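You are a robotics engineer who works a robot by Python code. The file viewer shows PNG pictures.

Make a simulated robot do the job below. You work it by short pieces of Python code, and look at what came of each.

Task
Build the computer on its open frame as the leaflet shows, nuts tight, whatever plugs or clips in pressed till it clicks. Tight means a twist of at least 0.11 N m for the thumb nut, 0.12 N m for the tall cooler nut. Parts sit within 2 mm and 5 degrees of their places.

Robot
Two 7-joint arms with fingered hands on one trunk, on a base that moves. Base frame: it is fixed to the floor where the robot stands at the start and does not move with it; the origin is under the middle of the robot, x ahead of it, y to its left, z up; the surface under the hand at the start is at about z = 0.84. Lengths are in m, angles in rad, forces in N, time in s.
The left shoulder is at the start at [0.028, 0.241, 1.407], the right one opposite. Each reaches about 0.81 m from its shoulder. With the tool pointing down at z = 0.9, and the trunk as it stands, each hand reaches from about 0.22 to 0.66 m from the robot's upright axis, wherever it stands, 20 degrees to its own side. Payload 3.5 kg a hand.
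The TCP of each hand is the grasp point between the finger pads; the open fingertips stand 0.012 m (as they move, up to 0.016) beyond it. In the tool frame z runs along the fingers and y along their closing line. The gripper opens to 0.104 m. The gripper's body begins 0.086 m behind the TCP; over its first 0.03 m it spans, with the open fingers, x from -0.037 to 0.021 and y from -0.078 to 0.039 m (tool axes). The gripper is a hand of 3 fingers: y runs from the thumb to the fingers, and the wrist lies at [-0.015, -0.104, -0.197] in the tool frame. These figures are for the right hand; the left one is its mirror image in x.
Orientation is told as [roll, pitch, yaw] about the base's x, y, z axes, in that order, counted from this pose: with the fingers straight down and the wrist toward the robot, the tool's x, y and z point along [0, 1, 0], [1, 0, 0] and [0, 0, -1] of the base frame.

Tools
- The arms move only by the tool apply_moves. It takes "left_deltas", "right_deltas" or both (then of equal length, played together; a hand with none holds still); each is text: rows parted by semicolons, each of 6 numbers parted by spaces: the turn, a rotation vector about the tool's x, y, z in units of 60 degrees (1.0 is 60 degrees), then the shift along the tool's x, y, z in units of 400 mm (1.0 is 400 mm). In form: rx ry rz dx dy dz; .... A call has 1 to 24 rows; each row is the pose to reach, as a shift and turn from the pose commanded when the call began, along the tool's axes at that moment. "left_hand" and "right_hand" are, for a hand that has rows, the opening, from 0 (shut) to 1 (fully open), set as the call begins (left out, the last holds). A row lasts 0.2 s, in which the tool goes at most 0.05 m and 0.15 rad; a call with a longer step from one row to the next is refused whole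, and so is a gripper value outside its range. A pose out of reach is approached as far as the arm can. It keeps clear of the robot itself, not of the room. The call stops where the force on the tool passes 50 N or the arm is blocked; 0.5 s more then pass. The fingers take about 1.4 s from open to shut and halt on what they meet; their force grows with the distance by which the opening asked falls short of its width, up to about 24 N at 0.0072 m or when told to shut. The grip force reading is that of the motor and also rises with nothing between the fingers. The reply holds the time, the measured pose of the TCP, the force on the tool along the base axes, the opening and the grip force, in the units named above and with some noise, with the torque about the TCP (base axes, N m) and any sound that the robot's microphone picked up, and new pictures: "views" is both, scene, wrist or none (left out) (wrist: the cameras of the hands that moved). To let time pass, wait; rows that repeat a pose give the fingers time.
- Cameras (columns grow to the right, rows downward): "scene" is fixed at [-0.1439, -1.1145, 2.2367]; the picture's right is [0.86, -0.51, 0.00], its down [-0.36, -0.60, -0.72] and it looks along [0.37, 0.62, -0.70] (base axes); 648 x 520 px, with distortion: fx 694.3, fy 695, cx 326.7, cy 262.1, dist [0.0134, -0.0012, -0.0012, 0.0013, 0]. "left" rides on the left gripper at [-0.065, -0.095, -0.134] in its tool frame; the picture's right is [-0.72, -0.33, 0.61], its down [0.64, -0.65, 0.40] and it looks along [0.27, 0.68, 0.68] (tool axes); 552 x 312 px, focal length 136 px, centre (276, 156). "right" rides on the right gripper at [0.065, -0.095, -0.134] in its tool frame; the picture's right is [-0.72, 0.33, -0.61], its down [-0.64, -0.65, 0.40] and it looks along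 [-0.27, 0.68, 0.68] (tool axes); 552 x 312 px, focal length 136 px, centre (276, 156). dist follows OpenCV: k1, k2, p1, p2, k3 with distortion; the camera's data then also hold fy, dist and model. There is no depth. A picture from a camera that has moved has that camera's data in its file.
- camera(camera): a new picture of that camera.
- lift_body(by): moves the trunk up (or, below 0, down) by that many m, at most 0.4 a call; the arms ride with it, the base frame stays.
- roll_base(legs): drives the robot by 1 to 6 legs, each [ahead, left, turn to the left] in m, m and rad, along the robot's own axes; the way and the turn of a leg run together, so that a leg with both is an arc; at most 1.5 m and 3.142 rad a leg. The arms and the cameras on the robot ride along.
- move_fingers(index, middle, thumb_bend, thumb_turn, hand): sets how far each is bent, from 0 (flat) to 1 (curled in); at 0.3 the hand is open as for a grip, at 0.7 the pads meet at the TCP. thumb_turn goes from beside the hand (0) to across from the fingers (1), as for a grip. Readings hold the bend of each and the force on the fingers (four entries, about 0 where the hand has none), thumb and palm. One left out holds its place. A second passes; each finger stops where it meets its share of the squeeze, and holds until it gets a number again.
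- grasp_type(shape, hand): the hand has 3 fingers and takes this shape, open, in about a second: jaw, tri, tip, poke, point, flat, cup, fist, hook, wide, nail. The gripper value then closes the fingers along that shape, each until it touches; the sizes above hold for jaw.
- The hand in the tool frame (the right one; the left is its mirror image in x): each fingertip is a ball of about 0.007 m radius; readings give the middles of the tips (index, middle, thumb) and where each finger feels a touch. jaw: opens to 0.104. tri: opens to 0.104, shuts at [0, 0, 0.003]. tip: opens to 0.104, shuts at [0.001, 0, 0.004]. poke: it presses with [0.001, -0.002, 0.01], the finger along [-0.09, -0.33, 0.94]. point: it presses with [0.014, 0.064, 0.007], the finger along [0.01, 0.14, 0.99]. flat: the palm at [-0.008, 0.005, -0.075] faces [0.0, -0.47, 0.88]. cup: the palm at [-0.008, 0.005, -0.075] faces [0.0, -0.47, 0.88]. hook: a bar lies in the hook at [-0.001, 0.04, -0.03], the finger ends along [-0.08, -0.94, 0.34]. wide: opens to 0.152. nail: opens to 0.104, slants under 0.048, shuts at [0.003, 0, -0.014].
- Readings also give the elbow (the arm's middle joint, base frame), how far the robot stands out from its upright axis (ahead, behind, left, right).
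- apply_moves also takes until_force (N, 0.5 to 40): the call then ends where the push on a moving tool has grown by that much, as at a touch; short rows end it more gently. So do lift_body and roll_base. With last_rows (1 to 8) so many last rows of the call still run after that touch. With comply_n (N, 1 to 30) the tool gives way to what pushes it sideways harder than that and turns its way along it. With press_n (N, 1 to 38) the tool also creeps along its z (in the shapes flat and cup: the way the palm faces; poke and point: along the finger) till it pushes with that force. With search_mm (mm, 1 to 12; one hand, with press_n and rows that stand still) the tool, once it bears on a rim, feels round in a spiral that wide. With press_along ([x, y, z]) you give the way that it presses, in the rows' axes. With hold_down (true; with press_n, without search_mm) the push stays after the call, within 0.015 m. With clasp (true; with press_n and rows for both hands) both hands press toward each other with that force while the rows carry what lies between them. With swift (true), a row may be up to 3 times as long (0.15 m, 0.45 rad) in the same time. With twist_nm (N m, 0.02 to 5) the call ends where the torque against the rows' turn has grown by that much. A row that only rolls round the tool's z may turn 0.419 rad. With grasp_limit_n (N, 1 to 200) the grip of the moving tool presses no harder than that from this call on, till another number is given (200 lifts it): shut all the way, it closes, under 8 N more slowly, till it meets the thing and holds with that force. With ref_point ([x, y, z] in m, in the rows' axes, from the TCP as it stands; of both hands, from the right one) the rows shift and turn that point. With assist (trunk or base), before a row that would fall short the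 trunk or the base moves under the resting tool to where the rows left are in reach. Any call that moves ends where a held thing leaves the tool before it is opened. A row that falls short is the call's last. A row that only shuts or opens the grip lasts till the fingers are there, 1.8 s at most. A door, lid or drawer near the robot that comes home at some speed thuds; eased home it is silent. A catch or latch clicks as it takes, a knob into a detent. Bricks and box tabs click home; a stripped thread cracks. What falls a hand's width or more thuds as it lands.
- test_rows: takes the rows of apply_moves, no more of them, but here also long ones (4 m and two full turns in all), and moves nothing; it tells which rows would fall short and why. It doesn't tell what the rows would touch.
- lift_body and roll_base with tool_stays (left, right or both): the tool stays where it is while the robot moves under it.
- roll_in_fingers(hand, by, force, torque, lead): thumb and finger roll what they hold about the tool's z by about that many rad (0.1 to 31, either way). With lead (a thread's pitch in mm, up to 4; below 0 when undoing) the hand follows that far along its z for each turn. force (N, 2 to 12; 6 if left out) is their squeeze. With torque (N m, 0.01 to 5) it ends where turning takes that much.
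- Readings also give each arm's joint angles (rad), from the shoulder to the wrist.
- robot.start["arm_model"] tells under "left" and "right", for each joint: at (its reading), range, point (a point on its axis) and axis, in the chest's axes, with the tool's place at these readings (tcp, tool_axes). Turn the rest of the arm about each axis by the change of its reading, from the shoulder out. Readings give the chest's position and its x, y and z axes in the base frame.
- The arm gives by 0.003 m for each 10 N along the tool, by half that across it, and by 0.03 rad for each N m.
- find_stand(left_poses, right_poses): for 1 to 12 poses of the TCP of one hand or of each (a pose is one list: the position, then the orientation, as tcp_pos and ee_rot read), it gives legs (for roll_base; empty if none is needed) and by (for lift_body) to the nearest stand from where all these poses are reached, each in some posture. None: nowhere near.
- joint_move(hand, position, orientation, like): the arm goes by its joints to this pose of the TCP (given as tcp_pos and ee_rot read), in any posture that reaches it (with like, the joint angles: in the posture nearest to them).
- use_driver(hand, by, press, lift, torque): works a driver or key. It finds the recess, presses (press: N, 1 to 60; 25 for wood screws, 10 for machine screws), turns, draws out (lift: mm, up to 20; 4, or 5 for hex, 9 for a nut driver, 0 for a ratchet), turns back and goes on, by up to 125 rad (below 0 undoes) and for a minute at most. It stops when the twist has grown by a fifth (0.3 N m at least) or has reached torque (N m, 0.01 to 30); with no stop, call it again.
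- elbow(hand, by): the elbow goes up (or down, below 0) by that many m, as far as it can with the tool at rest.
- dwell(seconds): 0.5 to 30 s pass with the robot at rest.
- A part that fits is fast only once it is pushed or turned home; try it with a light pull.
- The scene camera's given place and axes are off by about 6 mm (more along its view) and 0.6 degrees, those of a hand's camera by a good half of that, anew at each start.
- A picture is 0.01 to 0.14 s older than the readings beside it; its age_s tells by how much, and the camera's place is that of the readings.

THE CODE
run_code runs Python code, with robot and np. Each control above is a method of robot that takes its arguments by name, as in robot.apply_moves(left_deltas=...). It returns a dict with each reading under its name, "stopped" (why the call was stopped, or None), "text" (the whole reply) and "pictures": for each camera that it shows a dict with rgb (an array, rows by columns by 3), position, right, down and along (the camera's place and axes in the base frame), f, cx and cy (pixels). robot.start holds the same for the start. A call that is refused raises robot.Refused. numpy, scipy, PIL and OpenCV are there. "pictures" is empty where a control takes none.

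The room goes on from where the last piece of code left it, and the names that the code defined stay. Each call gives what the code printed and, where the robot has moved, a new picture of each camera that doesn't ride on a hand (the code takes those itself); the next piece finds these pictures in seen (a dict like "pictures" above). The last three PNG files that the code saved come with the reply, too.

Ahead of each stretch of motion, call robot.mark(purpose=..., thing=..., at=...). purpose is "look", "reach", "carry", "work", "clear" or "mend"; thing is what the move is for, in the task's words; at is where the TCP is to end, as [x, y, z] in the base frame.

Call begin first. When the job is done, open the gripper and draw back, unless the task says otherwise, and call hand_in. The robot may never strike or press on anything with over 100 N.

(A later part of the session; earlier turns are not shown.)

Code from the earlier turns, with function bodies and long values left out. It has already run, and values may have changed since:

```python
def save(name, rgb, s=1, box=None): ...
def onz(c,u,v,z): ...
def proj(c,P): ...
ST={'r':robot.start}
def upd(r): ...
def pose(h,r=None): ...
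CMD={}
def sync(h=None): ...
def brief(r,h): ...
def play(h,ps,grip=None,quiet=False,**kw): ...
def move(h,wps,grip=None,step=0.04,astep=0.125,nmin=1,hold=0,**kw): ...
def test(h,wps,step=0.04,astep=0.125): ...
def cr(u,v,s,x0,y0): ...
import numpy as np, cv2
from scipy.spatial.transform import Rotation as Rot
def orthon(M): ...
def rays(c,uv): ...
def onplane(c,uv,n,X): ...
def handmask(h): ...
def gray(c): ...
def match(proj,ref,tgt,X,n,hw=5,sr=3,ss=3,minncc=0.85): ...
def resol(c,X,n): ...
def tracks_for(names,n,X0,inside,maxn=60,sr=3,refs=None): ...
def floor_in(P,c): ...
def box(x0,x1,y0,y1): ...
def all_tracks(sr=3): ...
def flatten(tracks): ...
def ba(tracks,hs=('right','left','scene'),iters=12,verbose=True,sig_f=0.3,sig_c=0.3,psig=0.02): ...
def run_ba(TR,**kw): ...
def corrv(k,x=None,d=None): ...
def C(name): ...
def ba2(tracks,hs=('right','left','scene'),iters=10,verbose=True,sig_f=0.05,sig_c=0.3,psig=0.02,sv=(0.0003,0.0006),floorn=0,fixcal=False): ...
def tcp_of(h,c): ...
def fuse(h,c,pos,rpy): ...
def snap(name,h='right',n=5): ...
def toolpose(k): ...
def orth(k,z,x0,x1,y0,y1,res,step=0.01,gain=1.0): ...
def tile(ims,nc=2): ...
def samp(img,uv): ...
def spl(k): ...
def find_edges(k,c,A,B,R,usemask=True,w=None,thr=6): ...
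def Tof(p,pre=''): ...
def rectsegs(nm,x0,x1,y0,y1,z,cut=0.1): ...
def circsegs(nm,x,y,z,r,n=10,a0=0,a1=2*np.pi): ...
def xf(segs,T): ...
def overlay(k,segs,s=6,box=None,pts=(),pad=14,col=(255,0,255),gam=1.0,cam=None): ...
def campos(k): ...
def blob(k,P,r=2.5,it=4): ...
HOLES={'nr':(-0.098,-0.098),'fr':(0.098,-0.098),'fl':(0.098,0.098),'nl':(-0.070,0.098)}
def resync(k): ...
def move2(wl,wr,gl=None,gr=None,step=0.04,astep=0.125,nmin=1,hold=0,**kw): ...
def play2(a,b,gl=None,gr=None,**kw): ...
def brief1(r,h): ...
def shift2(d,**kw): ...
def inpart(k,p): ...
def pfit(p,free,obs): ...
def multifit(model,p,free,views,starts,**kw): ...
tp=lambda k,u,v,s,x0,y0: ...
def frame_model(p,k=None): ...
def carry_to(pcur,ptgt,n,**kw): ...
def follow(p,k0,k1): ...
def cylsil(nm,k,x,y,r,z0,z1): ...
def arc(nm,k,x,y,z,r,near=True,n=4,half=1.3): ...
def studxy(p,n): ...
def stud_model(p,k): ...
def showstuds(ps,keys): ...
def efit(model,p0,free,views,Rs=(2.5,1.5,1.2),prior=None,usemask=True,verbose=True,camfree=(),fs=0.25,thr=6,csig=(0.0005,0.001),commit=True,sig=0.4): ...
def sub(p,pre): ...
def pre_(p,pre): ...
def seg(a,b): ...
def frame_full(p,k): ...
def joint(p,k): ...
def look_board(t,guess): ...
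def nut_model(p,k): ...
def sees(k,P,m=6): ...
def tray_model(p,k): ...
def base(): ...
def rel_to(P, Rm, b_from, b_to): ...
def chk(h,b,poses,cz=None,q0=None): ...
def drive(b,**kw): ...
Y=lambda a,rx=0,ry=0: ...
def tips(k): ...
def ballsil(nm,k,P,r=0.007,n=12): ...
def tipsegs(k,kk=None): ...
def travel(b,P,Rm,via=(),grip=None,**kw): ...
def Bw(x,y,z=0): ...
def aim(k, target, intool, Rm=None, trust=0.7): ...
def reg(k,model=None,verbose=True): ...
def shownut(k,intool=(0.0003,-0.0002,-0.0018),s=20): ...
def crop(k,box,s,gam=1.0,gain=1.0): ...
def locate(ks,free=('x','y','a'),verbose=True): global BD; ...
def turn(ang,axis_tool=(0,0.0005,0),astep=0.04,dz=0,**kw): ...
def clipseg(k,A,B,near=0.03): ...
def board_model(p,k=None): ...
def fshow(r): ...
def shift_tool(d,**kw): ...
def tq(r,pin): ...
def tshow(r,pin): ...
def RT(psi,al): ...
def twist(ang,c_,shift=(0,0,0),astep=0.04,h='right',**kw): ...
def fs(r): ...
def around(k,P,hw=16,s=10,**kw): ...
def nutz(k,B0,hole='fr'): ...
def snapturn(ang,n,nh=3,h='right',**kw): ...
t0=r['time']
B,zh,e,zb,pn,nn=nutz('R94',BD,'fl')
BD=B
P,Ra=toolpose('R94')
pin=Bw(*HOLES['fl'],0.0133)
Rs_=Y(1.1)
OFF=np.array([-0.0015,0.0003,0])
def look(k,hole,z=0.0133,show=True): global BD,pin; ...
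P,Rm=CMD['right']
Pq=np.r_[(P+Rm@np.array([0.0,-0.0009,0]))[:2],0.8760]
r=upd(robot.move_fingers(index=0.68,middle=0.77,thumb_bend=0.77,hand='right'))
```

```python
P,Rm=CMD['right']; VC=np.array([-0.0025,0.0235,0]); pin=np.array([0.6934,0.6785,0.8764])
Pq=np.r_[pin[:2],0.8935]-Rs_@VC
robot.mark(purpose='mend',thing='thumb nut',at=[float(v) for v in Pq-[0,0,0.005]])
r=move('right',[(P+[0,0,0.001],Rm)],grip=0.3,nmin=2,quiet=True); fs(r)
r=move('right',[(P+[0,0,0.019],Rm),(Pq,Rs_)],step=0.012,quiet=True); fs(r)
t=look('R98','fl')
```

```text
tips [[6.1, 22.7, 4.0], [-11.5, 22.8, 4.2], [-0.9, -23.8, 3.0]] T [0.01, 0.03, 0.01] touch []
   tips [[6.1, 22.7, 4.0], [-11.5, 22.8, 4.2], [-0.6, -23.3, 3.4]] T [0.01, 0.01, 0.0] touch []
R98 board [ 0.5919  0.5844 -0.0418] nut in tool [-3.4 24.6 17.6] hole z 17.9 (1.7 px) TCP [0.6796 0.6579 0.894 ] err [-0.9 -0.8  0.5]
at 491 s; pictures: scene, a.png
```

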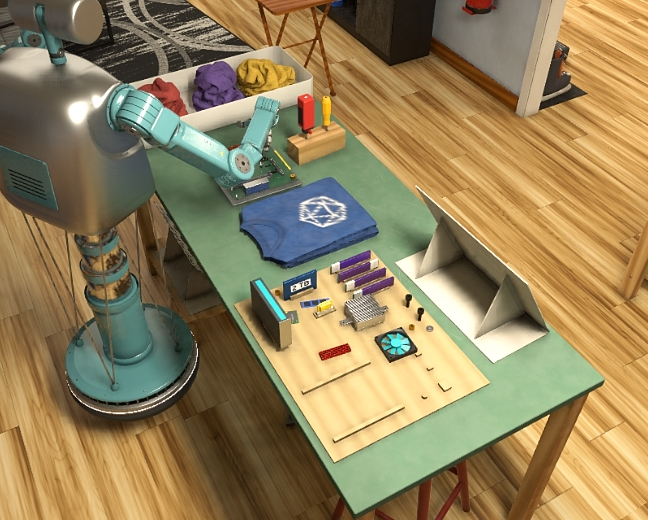

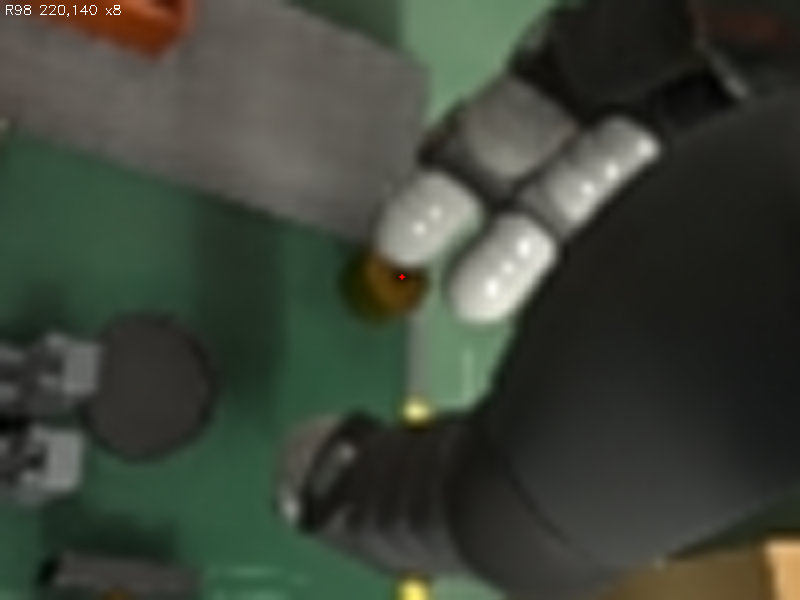

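```python
P,Rm=CMD['right']; Pq=np.r_[(P+Rm@np.array([-0.0006,0.0012,0]))[:2],0.883]
r=move('right',[(Pq+[0,0,0.008],Rs_),(Pq,Rs_)],step=0.003,until_force=3,quiet=True); tshow(r,pin); fs(r)
robot.mark(purpose='work',thing='thumb nut',at=[float(v) for v in CMD['right'][0]])
r=move('right',[CMD['right']],hold=4,press_n=20,quiet=True); tshow(r,pin); fs(r); print(r['right_wrist_force'],r['right_tcp_pos'])
t=look('R99','fl')
```

```text
t 492.8 Ft [ 0.1  0.4 -0.8] Tz -0.013 ff [0.7, 0.0, 0.0, 0.0, 0.0, 0.0] bend [0.58, 0.58, 0.59, 1.0] tips [[6.5, 22.0, 4.5], [-0.6, -23.3, 3.4]] pin [-3.3 21.8 10.4] stopped in row 4 (right hand): the force on the tool changed by as much as was asked; the commanded pose now lies on the row's line, as far along as the tool got
   tips [[6.5, 22.0, 4.5], [-11.5, 22.8, 4.2], [-0.6, -23.3, 3.4]] T [0.0, 0.0, -0.01] touch [[4.5, 23.2, 11.5], None, None]
t 494.3 Ft [  1.6  -1.1 -15.3] Tz -0.020 ff [15.9, 5.3, 0.0, 0.1, 0.0, 0.0] bend [0.6, 0.59, 0.59, 1.0] tips [[5.5, 20.4, 3.9], [0.2, -23.5, 3.0]] pin [-2.7 19.5 10.8] 
   tips [[5.5, 20.4, 3.9], [-10.9, 22.1, 4.1], [0.2, -23.5, 3.0]] T [0.41, -0.17, 0.03] touch [[5.0, 21.1, 12.2], [-7.2, 19.6, 11.4], None]
[-4.5, -2.1, 20.7] [0.6824, 0.6619, 0.8867]
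R99 board [ 0.5925  0.5843 -0.0419] nut in tool [-2.6 20.3 10.8] hole z 15.5 (1.3 px) TCP [0.6828 0.6609 0.8867] err [ 1.8  0.5 -0.1]
at 494 s; pictures: scene, a.png
```

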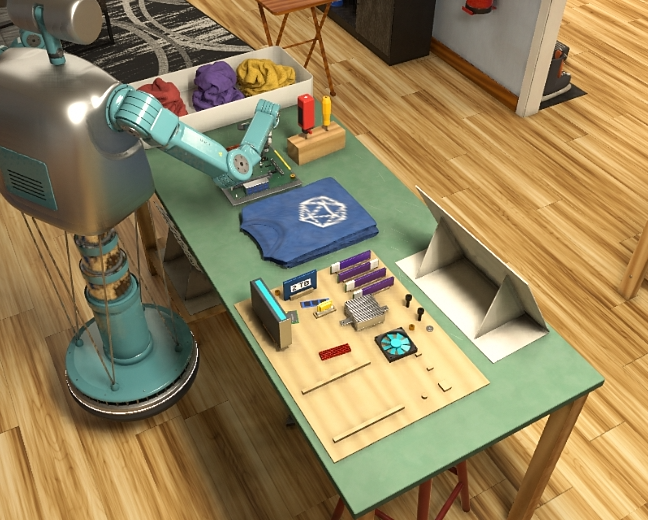

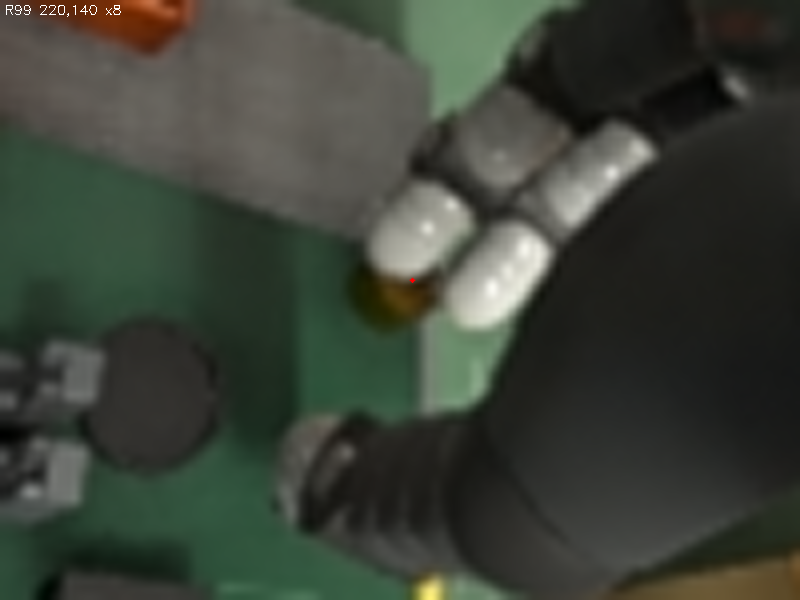

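```python
CN=np.array([-0.0015,0.0205,0.0115])
def rot_about(ptool,rv,n,extra=(0,0,0),hold=0,h='right',**kw):
    P,Rm=CMD[h]; c_=P+Rm@np.array(ptool); ps=[]
    for i in range(1,n+1):
        D=Rot.from_rotvec(np.array(rv)*i/n).as_matrix(); ps.append((c_+D@(P-c_)+np.array(extra)*i/n,D@Rm))
    return play(h,ps+[ps[-1]]*hold,quiet=True,**kw)
def tq2(r):
    P,Rm=pose('right'); return tq(r,P+Rm@CN)
P,Rm=CMD['right']
r=rot_about(CN,Rm[:,1]*0.05,2,extra=Rm@np.array([0.0015,-0.002,0]),hold=3,press_n=34); tshow(r,pin); fs(r); print('F',(Rm.T@np.array(r['right_wrist_force'])).round(1),'T %.3f'%tq2(r))
for i in range(2):
    r=rot_about(CN,[0,0,-0.2],3,press_n=34); tshow(r,pin); fs(r); print('F',(pose('right')[1].T@np.array(r['right_wrist_force'])).round(1),'T %.3f'%tq2(r),r['right_ee_rot'])
    if min(r['right_finger forces'][:2])<3: break
t=look('R100','fl')
```

```text
t 495.8 Ft [  2.7  -4.  -33.1] Tz 0.086 ff [13.6, 20.4, 0.0, 0.0, 0.0, 0.0] bend [0.6, 0.59, 0.59, 1.0] tips [[6.5, 21.1, 3.7], [0.2, -23.5, 3.0]] pin [-2.9 19.1  9.5] 
   tips [[6.5, 21.1, 3.7], [-10.9, 21.8, 2.8], [0.2, -23.5, 3.0]] T [0.54, -0.35, 0.08] touch [[3.9, 21.8, 11.1], [-9.6, 19.9, 10.9], None]
F [  0.3  -6.1 -34.1] T 0.076
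t 496.9 Ft [  1.3   2.9 -30.7] Tz 0.004 ff [0.0, 31.1, 0.0, 0.0, 0.1, 0.0] bend [0.51, 0.61, 0.59, 1.0] tips [[5.2, 30.0, 5.0], [0.6, -23.0, 2.8]] pin [-2.8 18.6 10.2] 
   tips [[5.2, 30.0, 5.0], [-9.7, 20.8, 1.7], [0.6, -23.0, 2.8]] T [0.33, -0.59, 0.01] touch [None, [-8.3, 17.8, 10.6], None]
F [  1.3   2.9 -30.7] T 0.006 [0.038, -0.049, 0.899]
R100 board [ 0.5923  0.5845 -0.0452] nut in tool [-3.2 18.2  9.8] hole z 14.2 (0.6 px) TCP [0.6808 0.6651 0.8855] err [ 4.9  3.7 -1.4]
at 497 s; pictures: scene, a.png
```

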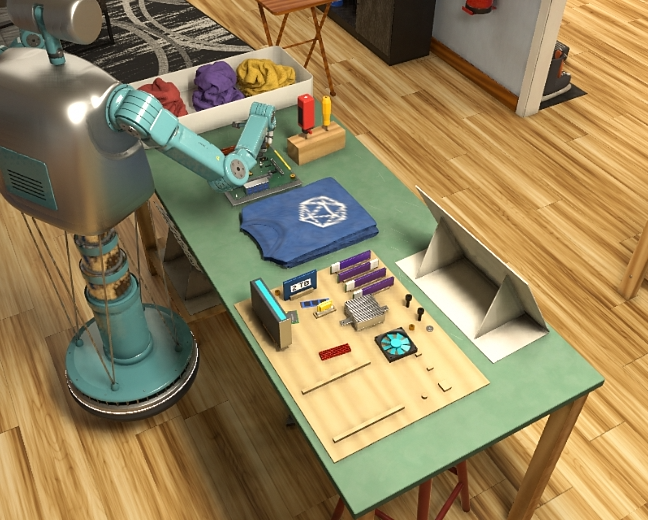

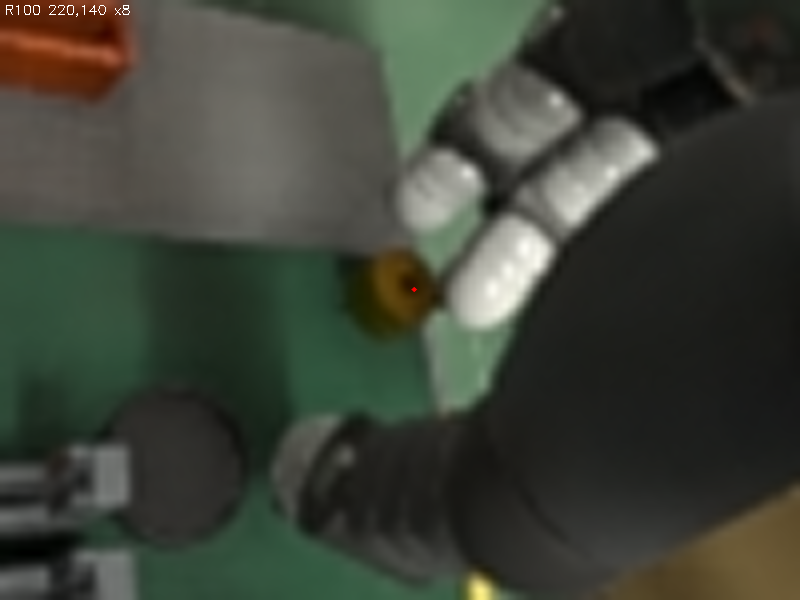

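```python
P,Rm=CMD['right']; Rs_=Y(1.0)
robot.mark(purpose='mend',thing='thumb nut',at=[float(v) for v in np.r_[pin[:2],0.876]])
r=move('right',[(P+[0.002,0.002,0.028],Rs_)],step=0.01,quiet=True); tshow(r,pin); print(r['right_tcp_pos'],CMD['right'][0]); sync('right'); CMD['right']=(CMD['right'][0],Rs_)
r=upd(robot.grasp_type(shape='tip',hand='right'))
OFF=np.array([0.0008,-0.0006,0]); Pq=np.r_[pin[:2],0.8757]-Rs_@OFF
r=move('right',[(Pq+[0,0,0.016],Rs_)],grip=0.2,nmin=4,quiet=True); fs(r)
t=look('R101','fl')
```

```text
t 498.0 Ft [-0.2  0.4  0.4] Tz -0.007 ff [0.0, 0.0, 0.0, 0.0, 0.1, 0.0] bend [0.58, 0.5, 0.59, 1.0] tips [[5.6, 24.0, 4.3], [0.6, -23.0, 2.8]] pin [-5.8 22.4 15.7] 
[0.6775, 0.6623, 0.8921] [0.6779 0.6634 0.9149]
   tips [[1.5, 20.0, 4.2], [-8.8, -3.8, -47.7], [0.3, -22.5, 2.6]] T [0.02, 0.0, -0.03] touch []
R101 board [ 0.5923  0.5848 -0.0422] nut in tool [ 0.6 -0.3 16.7] hole z 13.3 (0.6 px) TCP [0.695  0.6785 0.8932] err [-0.6  0.4  1.5]
at 500 s; pictures: scene, a.png
```

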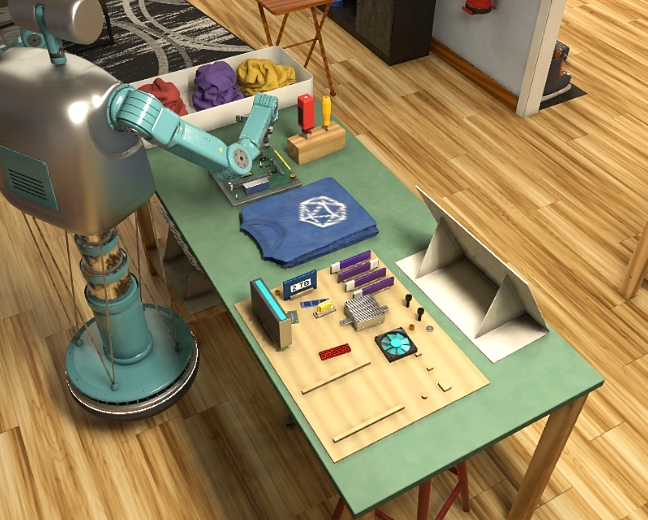

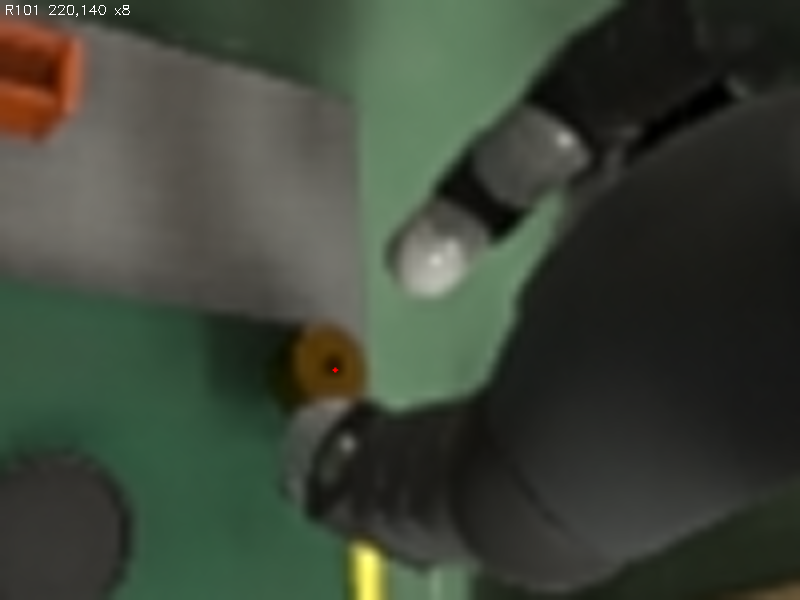

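```python
P,Rm=CMD['right']; Pq=np.r_[(P+Rm@np.array([0.0002,0.0004,0]))[:2],0.8757]
r=move('right',[(Pq,Rs_)],step=0.006,until_force=2.5,quiet=True); tshow(r,pin); fs(r)
t=look('R102','fl')
```

```text
t 501.7 Ft [ 0.2 -0.  -0.3] Tz 0.020 ff [0.0, 0.1, 0.0, 0.1, 0.0, 0.0] bend [0.61, 0.93, 0.62, 1.0] tips [[1.0, 17.2, 4.0], [-0.1, -18.9, 2.9]] pin [ 1.5 -0.8  5.1] stopped in row 3 (right hand): the force on the tool changed by as much as was asked; the commanded pose now lies on the row's line, as far along as the tool got
   tips [[1.0, 17.2, 4.0], [-8.8, -3.8, -47.7], [-0.1, -18.9, 2.9]] T [0.01, -0.01, 0.02] touch []
R102 board [ 0.5932  0.5847 -0.0512] nut in tool [ 0.3 -1.4  5.8] hole z 12.7 (1.8 px) TCP [0.697  0.6786 0.8822] err [1.  0.2 0.7]
at 502 s; pictures: scene, a.png
```

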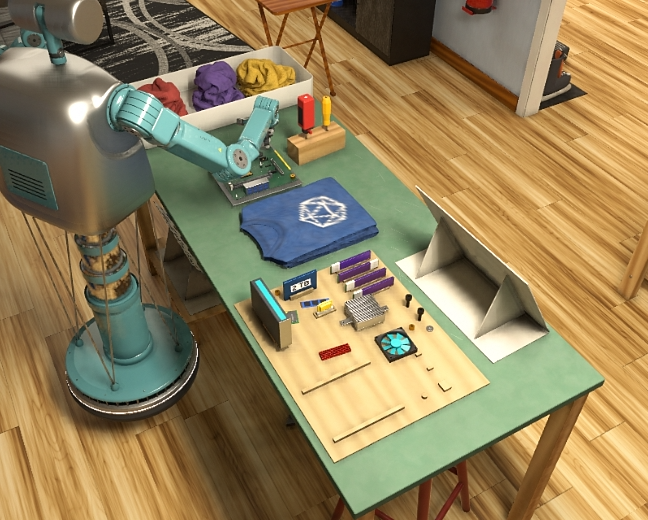

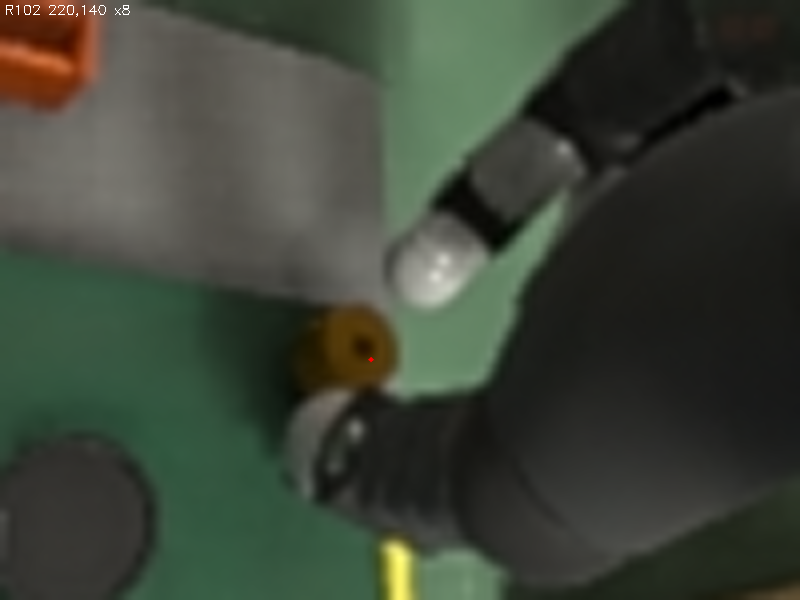

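```python
def nutxy(k,guess,ztop=0.8764,h=0.0102,r_=0.0072):
    c=C(k); u0=proj(c,np.r_[guess[:2],ztop])[0]
    im=np.asarray(c['rgb'],float); best=None
    # darkest spot inside a brass ring near the guess
    for du in np.arange(-3.5,3.6,0.25):
        for dv in np.arange(-3.5,3.6,0.25):
            u=u0+[du,dv]; a=np.linspace(0,2*np.pi,12,endpoint=False); ring=samp(spl(k),u+2.7*np.c_[np.cos(a),np.sin(a)]); cen=samp(spl(k),u[None])[0]
            br=ring[:,0]-ring[:,2]; sc=np.percentile(ring[:,0],35)-cen[0]+0.3*np.percentile(br,35)
            if best is None or sc>best[0]: best=(sc,u)
    return onz(c,*best[1],ztop),best[0]
def look(k,hole,z=0.0133,show=True):
    global BD,pin
    snap(k); BD=efit(board_model,BD,['x','y','a'],[k],thr=4,Rs=(5,3,2,1.2),verbose=False); P,Ra=toolpose(k); pb_=Bw(*HOLES[hole],z)
    pin,sc=nutxy(k,pb_,pb_[2]); t=Ra.T@(pin-P)
    print(k,'board',np.round([BD['x'],BD['y'],BD['a']],4),'by board',(Ra.T@(pb_-P)*1e3).round(1),'by hole',(t*1e3).round(1),'(%d)'%sc,'TCP',P.round(4),'err',((P-CMD['right'][0])*1e3).round(1))
    if show: save('a.png',overlay(k,{},8,box=(220,140,320,215),pts=[pin]))
    return t
for k in ('R101','R102'):
    P,Ra=toolpose(k); q,sc=nutxy(k,pin); print(k,(Ra.T@(q-P)*1e3).round(1),sc,q)
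t=Ra.T@(q-P); P,Rm=CMD['right']; Pq=np.r_[(P+Rm@np.r_[t[:2]-OFF[:2],0])[:2],0.8755]
r=move('right',[(Pq,Rs_)],step=0.004,quiet=True); tshow(r,pin)
t=look('R103','fl')
if abs(t[0]-OFF[0])<0.0011:
    robot.mark(purpose='work',thing='thumb nut',at=[float(v) for v in Pq])
    r=snapturn(-0.36,6,nh=8,grip=0,twist_nm=0.115); tshow(r,pin); fs(r); print(r['right_ee_rot'],r['right_tcp_pos'],r['right_finger_force'])
    t=look('R104','fl')
```

```text
R101 [ 1.4 -0.1 16.8] 60.58206389593553 [0.6937 0.6792 0.8764]
R102 [ 2.5 -0.6  5.8] 62.000765430563504 [0.6947 0.6795 0.8764]
t 502.5 Ft [-0.8 -0.3  0. ] Tz -0.049 ff [0.1, 0.1, 0.0, 0.0, 0.0, 0.0] bend [0.61, 0.93, 0.63, 1.0] tips [[1.0, 17.2, 4.0], [-0.3, -17.9, 3.8]] pin [-2.9 -0.3 -1.1] 
R103 board [ 0.5919  0.5846 -0.0486] by board [-0.9 -1.2 -0.6] by hole [ 0.7 -0.7 -0.6] (55) TCP [0.6945 0.6792 0.8758] err [-0.1 -0.2  0.3]
t 508.3 Ft [-0.6 -0.6 -0.2] Tz 0.100 ff [25.0, 0.0, 0.1, 0.0, 25.0, 0.1] bend [0.68, 1.0, 0.66, 1.0] tips [[1.1, 10.3, 4.0], [-0.9, -12.5, 2.7]] pin [ 0.5 -0.3 -1.3] 
   tips [[1.1, 10.3, 4.0], [-8.6, -1.7, -59.2], [-0.9, -12.5, 2.7]] T [0.03, -0.01, 0.1] touch [[0.0, 6.2, 4.0], None, [1.7, -8.6, 2.8]]
[0.004, -0.003, 0.651] [0.6941, 0.6787, 0.8751] 24.0
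R104 board [ 0.5926  0.5845 -0.0416] by board [-0.4 -0.6 -1.1] by hole [ 0.3 -0.  -1.1] (31) TCP [0.6948 0.6791 0.8754] err [ 0.2 -0.2 -0.1]
at 508 s; pictures: scene, a.png
```

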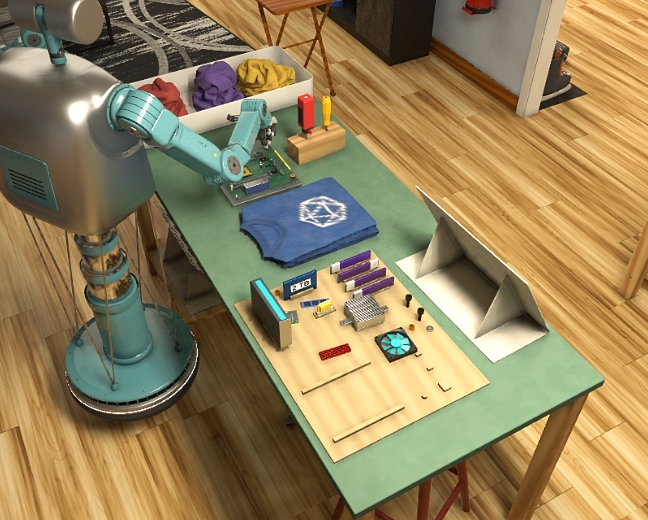

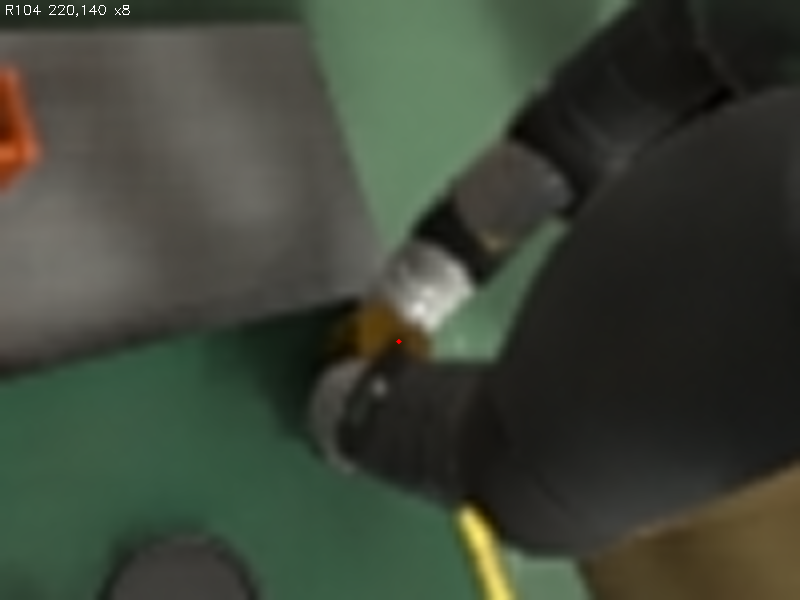

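```python
r=snapturn(-0.3,6,nh=0,twist_nm=0.045); tshow(r,pin); fs(r); print(r['right_ee_rot'],r['right_tcp_pos'],r['right_finger_force'])
Ts=[tq(r,pin)]
for i in range(3):
    r=upd(robot.dwell(seconds=0.5)); Ts.append(tq(r,pin))
tshow(r,pin); print(np.round(Ts,3),np.mean(Ts))
```

```text
t 510.4 Ft [-6.4 -0.5 -1.2] Tz 0.057 ff [19.9, 0.1, 0.1, 0.1, 21.7, 0.1] bend [0.68, 1.0, 0.66, 1.0] tips [[1.1, 8.9, 4.3], [2.0, -12.8, 3.2]] pin [ 5.  -0.  -0.5] 
   tips [[1.1, 8.9, 4.3], [-8.6, -1.7, -59.2], [2.0, -12.8, 3.2]] T [0.01, -0.01, 0.06] touch [[2.3, 6.0, 3.4], None, [2.6, -7.9, 3.5]]
[-0.001, 0.0, 0.345] [0.6963, 0.6747, 0.876] 24.1
t 511.9 Ft [-6.7 -1.8 -1.2] Tz 0.045 ff [20.0, 0.1, 0.1, 0.0, 22.4, 0.1] bend [0.68, 1.0, 0.66, 1.0] tips [[1.1, 8.9, 4.3], [2.0, -12.8, 3.2]] pin [ 5.2  0.1 -0.6] 
[0.057 0.052 0.027 0.045] 0.045274940057526566
at 512 s; pictures: scene
```

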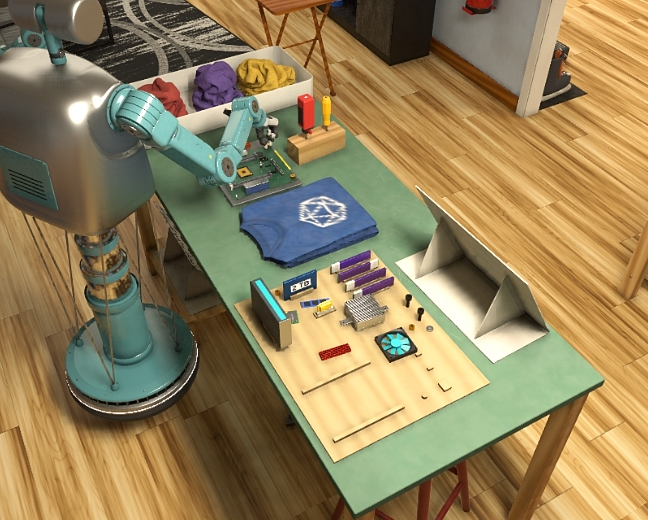

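```python
P,Rm=CMD['right']
r=move('right',[(P,Rm)],grip=0.19,nmin=2,quiet=True)
r=move('right',[(P,Y(1.0))],astep=0.14,quiet=True); tshow(r,pin)
t=look('R105','fl')
if np.abs(t[:2]-OFF[:2]).max()>0.0008:
    r=shift_tool(np.r_[t[:2]-OFF[:2],0],quiet=True); t=look('R106','fl')
```

```text
t 516.0 Ft [-0.5  0.5  1.1] Tz -0.010 ff [0.1, 0.1, 0.0, 0.1, 0.0, 0.0] bend [0.62, 0.93, 0.62, 1.0] tips [[-0.8, 17.2, 4.3], [0.7, -18.1, 3.0]] pin [-0.1  0.8 -1.8] 
R105 board [ 0.5928  0.5844 -0.0487] by board [-0.9 -1.1 -1.4] by hole [ 0.8 -0.4 -1.4] (63) TCP [0.6953 0.679  0.8751] err [ 0.7 -0.4 -0.4]
at 516 s; pictures: scene, a.png
```

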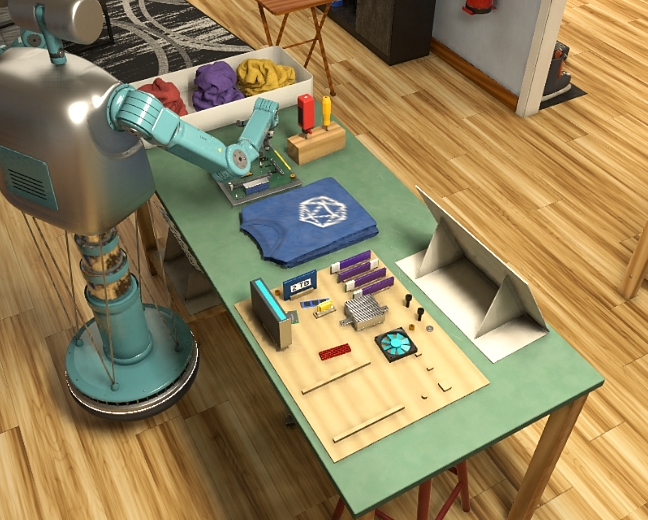

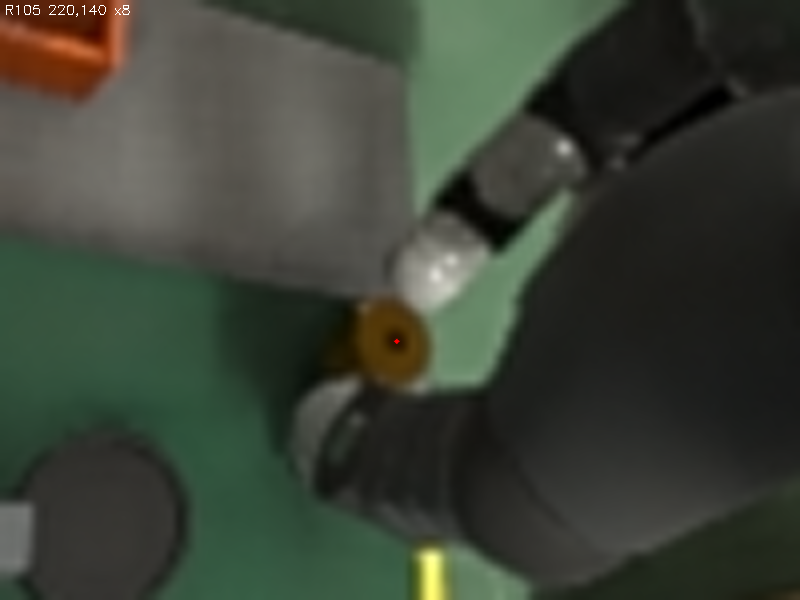

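```python
t0=ST['r']['time']
r=snapturn(-0.4,8,nh=6,grip=0,twist_nm=0.11); tshow(r,pin); fs(r); print(r['right_ee_rot'],r['right_tcp_pos'],r['right_finger_force'],'dur',r['time']-t0)
Ts=[tq(r,pin)]
for i in range(3):
    r=upd(robot.dwell(seconds=0.5)); Ts.append(tq(r,pin))
tshow(r,pin); print(np.round(Ts,3),np.mean(Ts))
```

```text
t 519.5 Ft [-4.2  2.6 -1. ] Tz 0.068 ff [21.7, 0.0, 0.0, 0.0, 21.9, 0.0] bend [0.7, 1.0, 0.66, 1.0] tips [[1.9, 9.2, 3.5], [-4.8, -10.3, 2.4]] pin [ 4.2 -0.6 -1.9] 
   tips [[1.9, 9.2, 3.5], [-7.8, -2.1, -58.1], [-4.8, -10.3, 2.4]] T [0.01, -0.02, 0.06] touch [[1.2, 5.5, 3.7], None, [-1.3, -6.5, 2.3]]
[-0.002, -0.007, 0.606] [0.6973, 0.676, 0.8746] 24.3 dur 3.5
t 521.2 Ft [-5.  -0.1 -0.1] Tz -0.011 ff [1.1, 0.1, 0.0, 0.0, 1.9, 0.1] bend [0.69, 0.94, 0.7, 1.0] tips [[1.2, 7.2, 5.0], [-2.6, -6.0, 3.0]] pin [ 0.6 -0.3 -0.2] 
[ 0.068  0.099  0.022 -0.011] 0.044649997437442225
at 521 s; pictures: scene
```

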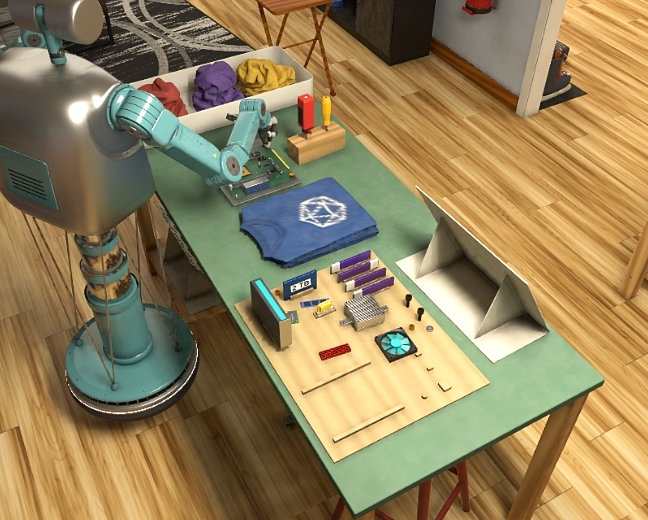

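```python
def freeup(dz=0.016):
    r=ST['r']; P,Rm=CMD['right']; F=np.array(r.get('right_mean force',r['right_wrist_force'])); d=np.r_[F[:2]*0.0007,0]; tgt=P+d+[0,0,dz]
    for i in range(3):
        r=move('right',[(P+d+[0,0,0.002],Rm),(tgt,Rm)] if i==0 else [(tgt,Rm)],step=0.008,quiet=True)
        if not r['stopped']: break
    return r
robot.mark(purpose='mend',thing='thumb nut',at=[float(v) for v in np.r_[pin[:2],0.876]])
r=freeup(); tshow(r,pin); Rs_=Y(1.2)
r=move('right',[(np.r_[pin[:2],0.892],Rs_)],grip=0.2,astep=0.14,quiet=True)
snap('R107'); BD=multifit(board_model,BD,['x','y','a'],['R107'],[dict(x=dx,y=dy,a=da) for dx in (-0.004,0,0.004) for dy in (0,0.003) for da in (0,0.03)],thr=4,Rs=(4,2.5,1.2))
t=look('R107','fl')
```

```text
t 523.1 Ft [ 0.   0.6 -0.2] Tz 0.001 ff [0.1, 0.0, 0.0, 0.0, 0.0, 0.1] bend [0.75, 1.0, 0.76, 1.0] tips [[4.6, -8.7, -1.6], [-6.2, 4.2, -1.1]] pin [ 2.  -0.3 14.7] 
score 163.2
n 261 med px 0.151 x=0.5889(0.0) y=0.5885(0.0) a=-0.0069(0.8)
R107 board [ 0.5889  0.5885 -0.0069] by board [ 9.6  3.7 16.8] by hole [ 9.7  4.  16.8] (58) TCP [0.6952 0.6789 0.8932] err [ 0.8 -0.2  1.2]
at 525 s; pictures: scene, a.png
```

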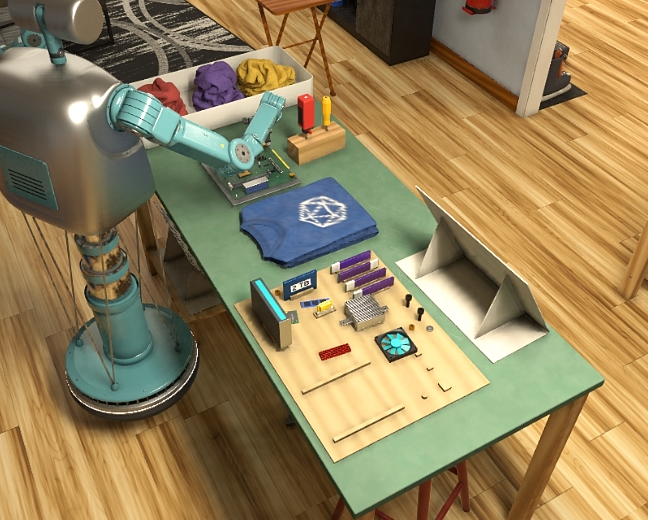

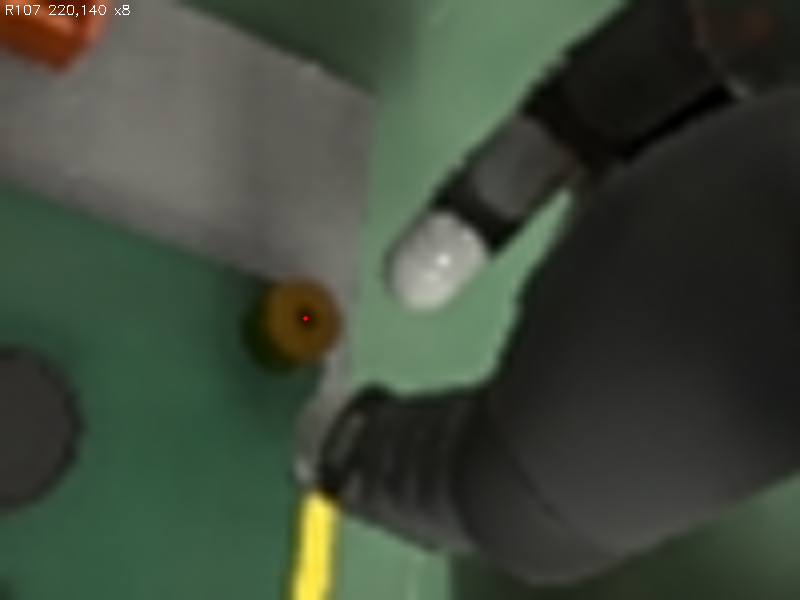

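```python
OFF=np.array([0.0003,-0.0006,0])
def centre(t,z=0.8755,hole='fl',tag='R',tol=0.0009,mid=None,off=None):
    off=OFF if off is None else off
    P,Rm=CMD['right']; Pq=np.r_[(P+Rm@np.r_[t[:2]-off[:2],0])[:2],z]
    r=move('right',([(Pq+[0,0,mid],Rm)] if mid else [])+[(Pq,Rm)],step=0.007,quiet=True); t=look(tag+'a',hole)
    if np.abs(t[0]-off[0])>tol or np.abs(t[1]-off[1])>2*tol:
        r=shift_tool(np.r_[t[:2]-off[:2],0],quiet=True); t=look(tag+'b',hole)
    return t
def pivot(ang,n,c=0.007,nh=5,h='right',**kw):
    P,Rm=CMD[h]; c_=P+Rm@np.array([0,c,0]); ps=[(P,Rm)]*nh
    for i in range(1,n+1):
        D=Rot.from_euler('z',ang*i/n).as_matrix(); ps.append((c_+D@(P-c_),D@Rm))
    return play(h,ps,quiet=True,**kw)
t=centre(t,tag='R108',mid=0.014)
robot.mark(purpose='work',thing='thumb nut',at=[float(v) for v in CMD['right'][0]]); t0=ST['r']['time']; y0=ST['r']['right_ee_rot'][2]
r=pivot(-0.72,7,grip=0,grasp_limit_n=21,twist_nm=0.115); tshow(r,pin); fs(r); print('turned',r['right_ee_rot'][2]-y0,r['right_tcp_pos'],r['right_finger_force'],'dur',r['time']-t0)
r=move('right',[CMD['right']],grip=0.19,quiet=True); tshow(r,pin)
t=look('R109','fl')
```

```text
R108a board [ 0.5891  0.5893 -0.0045] by board [-0.3 -1.2 -1. ] by hole [-0.3 -1.2 -1. ] (54) TCP [0.6878 0.6881 0.8755] err [ 0.5  1.3 -0. ]
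t 529.3 Ft [ 3.9 -0.6  0. ] Tz -0.047 ff [0.1, 0.0, 0.0, 0.0, 0.1, 0.0] bend [0.71, 0.95, 0.73, 1.0] tips [[1.8, 4.2, 3.4], [2.4, -3.1, 2.5]] pin [-7.1  2.7 -0.5] 
   tips [[1.8, 4.2, 3.4], [-8.9, -4.1, -50.9], [2.4, -3.1, 2.5]] T [0.06, -0.01, -0.04] touch []
turned -0.719 [0.6819, 0.6919, 0.876] 21.0 dur 3.599999999999909
t 530.8 Ft [ 0.7 -0.1  0.1] Tz 0.004 ff [0.0, 0.1, 0.0, 0.1, 0.1, 0.1] bend [0.62, 0.94, 0.63, 1.0] tips [[0.7, 16.7, 3.9], [0.7, -18.4, 3.1]] pin [-6.6  2.6 -0.5] 
R109 board [ 0.5895  0.5874 -0.0189] by board [-10.2   2.9  -0.5] by hole [-9.5  2.4 -0.5] (86) TCP [0.682  0.6912 0.876 ] err [-1.6  1.2  0.5]
at 531 s; pictures: scene, a.png
```

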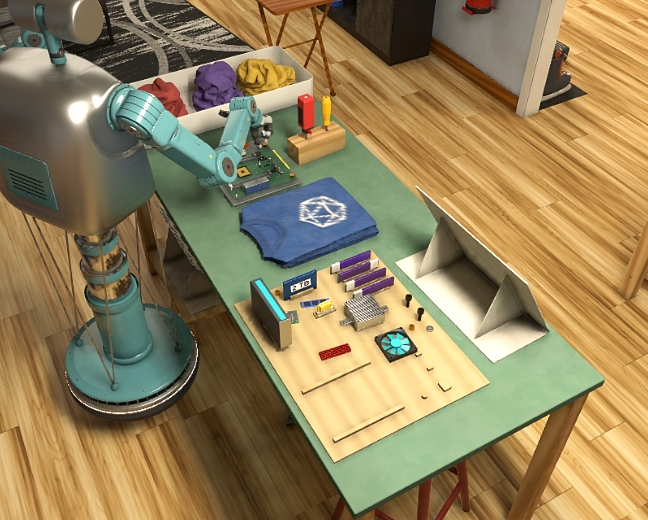

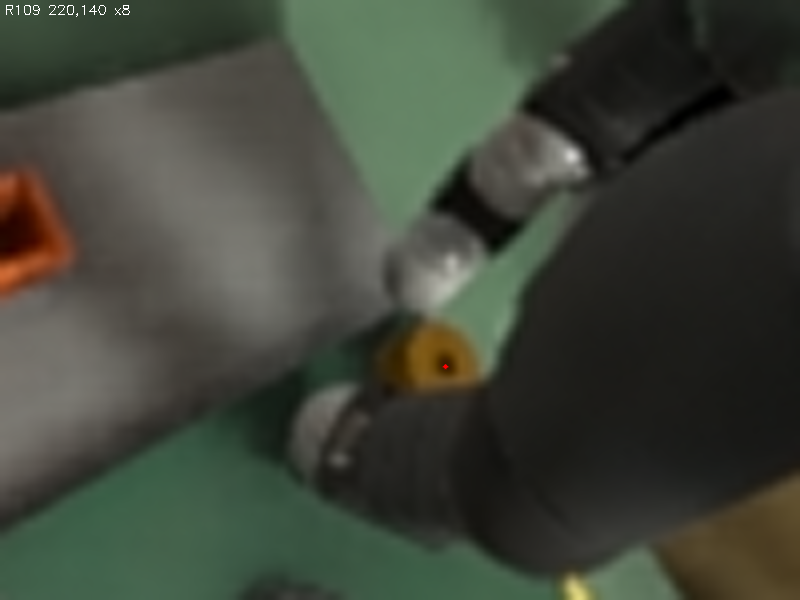

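```python
pin=np.r_[(pin[:2]+Bw(*HOLES['fl'])[:2])/2,0.8764]
Rt=RT(-0.05,np.radians(52)); CT=np.array([0.0005,-0.0006,0.0042]); Pt=np.r_[pin[:2],0.8716]-Rt@CT
print(test('right',[(CMD['right'][0]+[0,0,0.016],CMD['right'][1]),(Pt+[0,0,0.016],Rt),(Pt,Rt),(Pt,RT(-0.4,np.radians(52)))]))
print('block',onz(C('R82'),*cr(697,318,3,0,0),0.843),onz(C('R82'),*cr(760,405,3,0,0),0.843))
robot.mark(purpose='mend',thing='thumb nut',at=[float(v) for v in Pt])
r=move('right',[(CMD['right'][0]+[0,0,0.016],CMD['right'][1]),(Pt+[0,0,0.016],Rt)],grip=0.22,astep=0.14,step=0.016,grasp_limit_n=200,quiet=True); tshow(r,pin)
snap('R110'); locate(['R110']); P,Ra=toolpose('R110'); print('pin by board',Bw(*HOLES['fl'],0.0133),'was',pin,'err',((P-CMD['right'][0])*1e3).round(1))
save('a.png',overlay('R110',board_model(BD,'R110'),2,box=(0,0,552,312),pts=[pin]))
```

```text
every row is in reach
right fingertips at the last pose, as now bent (base frame): [[0.706, 0.677, 0.872], [0.668, 0.642, 0.897], [0.673, 0.69, 0.872]]
block [0.7526 0.6344 0.843 ] [0.7554 0.563  0.843 ]
t 533.0 Ft [0.3 0.1 0.4] Tz -0.029 ff [0.0, 0.1, 0.1, 0.1, 0.1, 0.0] bend [0.61, 0.93, 0.62, 1.0] tips [[-0.3, 18.5, 4.1], [-0.4, -19.0, 2.7]] pin [-10.   -0.8  12.8] 
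n 40 med px 0.086 x=0.5895(2.0) y=0.5877(0.1) a=-0.0174(5.2)
pin by board [0.6892 0.684  0.8764] was [0.6889 0.6837 0.8764] err [ 0.3 -0.4  2.1]
at 533 s; pictures: scene, a.png
```

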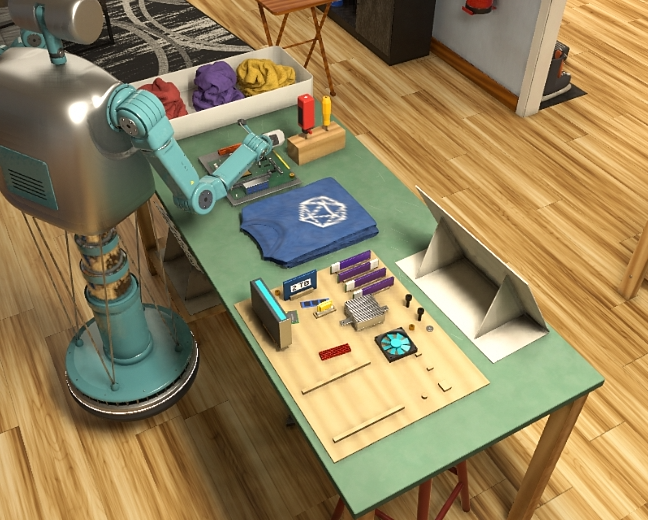

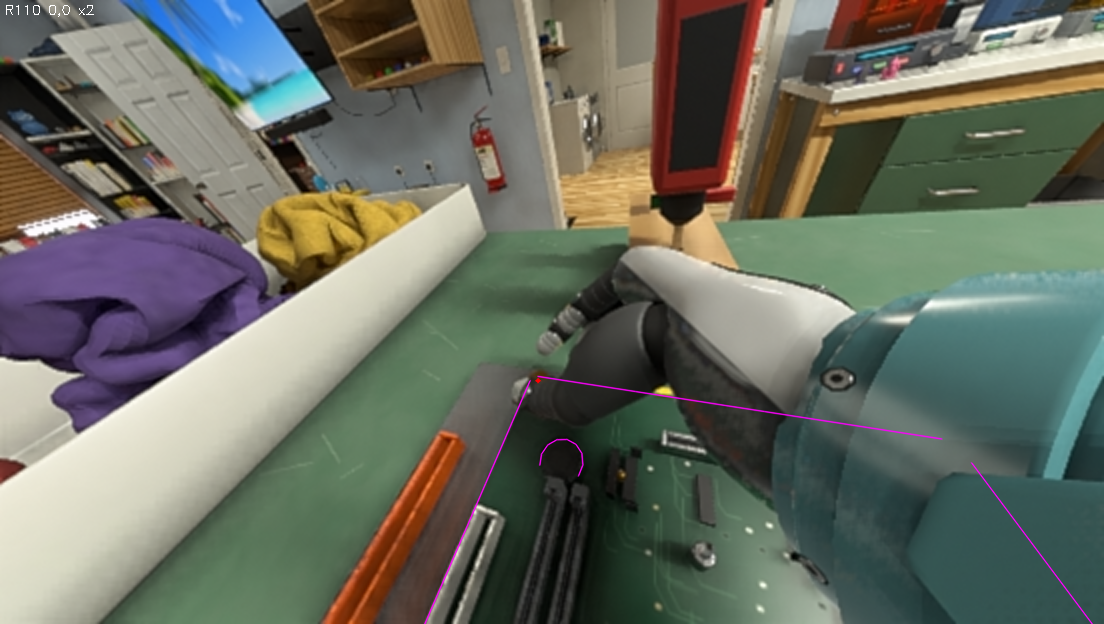

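```python
r=move('right',[(Pt,Rt)],step=0.005,quiet=True); tshow(r,pin); fs(r)
def lookt(k):
    global pin
    snap(k); P,Ra=toolpose(k); q,sc=nutxy(k,pin); c=P+Ra@CT
    print(k,'hole',q.round(4),'(%d)'%sc,'pin',pin.round(4),'pinch centre',c.round(4),'hole-centre (fwd, y)',np.round([1e3*(q-c)@np.r_[Ra[:2,2]/np.linalg.norm(Ra[:2,2]),0],1e3*(q-c)@Ra[:,1]],1),'err',((P-CMD['right'][0])*1e3).round(1))
    save('a.png',overlay(k,{},8,box=(220,140,320,215),pts=[q,pin])); return q,c
q,c=lookt('R111')
```

```text
t 534.2 Ft [ 0.2  0.6 -0.1] Tz 0.001 ff [0.1, 0.1, 0.1, 0.0, 0.1, 0.0] bend [0.61, 0.93, 0.62, 1.0] tips [[-0.3, 18.5, 4.1], [-0.4, -19.0, 2.7]] pin [ 3.2 -0.2  0.6] 
   tips [[-0.3, 18.5, 4.1], [-9.0, -3.6, -46.6], [-0.4, -19.0, 2.7]] T [0.0, 0.0, 0.0] touch []
R111 hole [0.6889 0.684  0.8764] (68) pin [0.6889 0.6837 0.8764] pinch centre [0.6891 0.6857 0.8724] hole-centre (fwd, y) [-1.7 -0.1] err [0.2 2.  0.8]
at 534 s; pictures: scene, a.png
```

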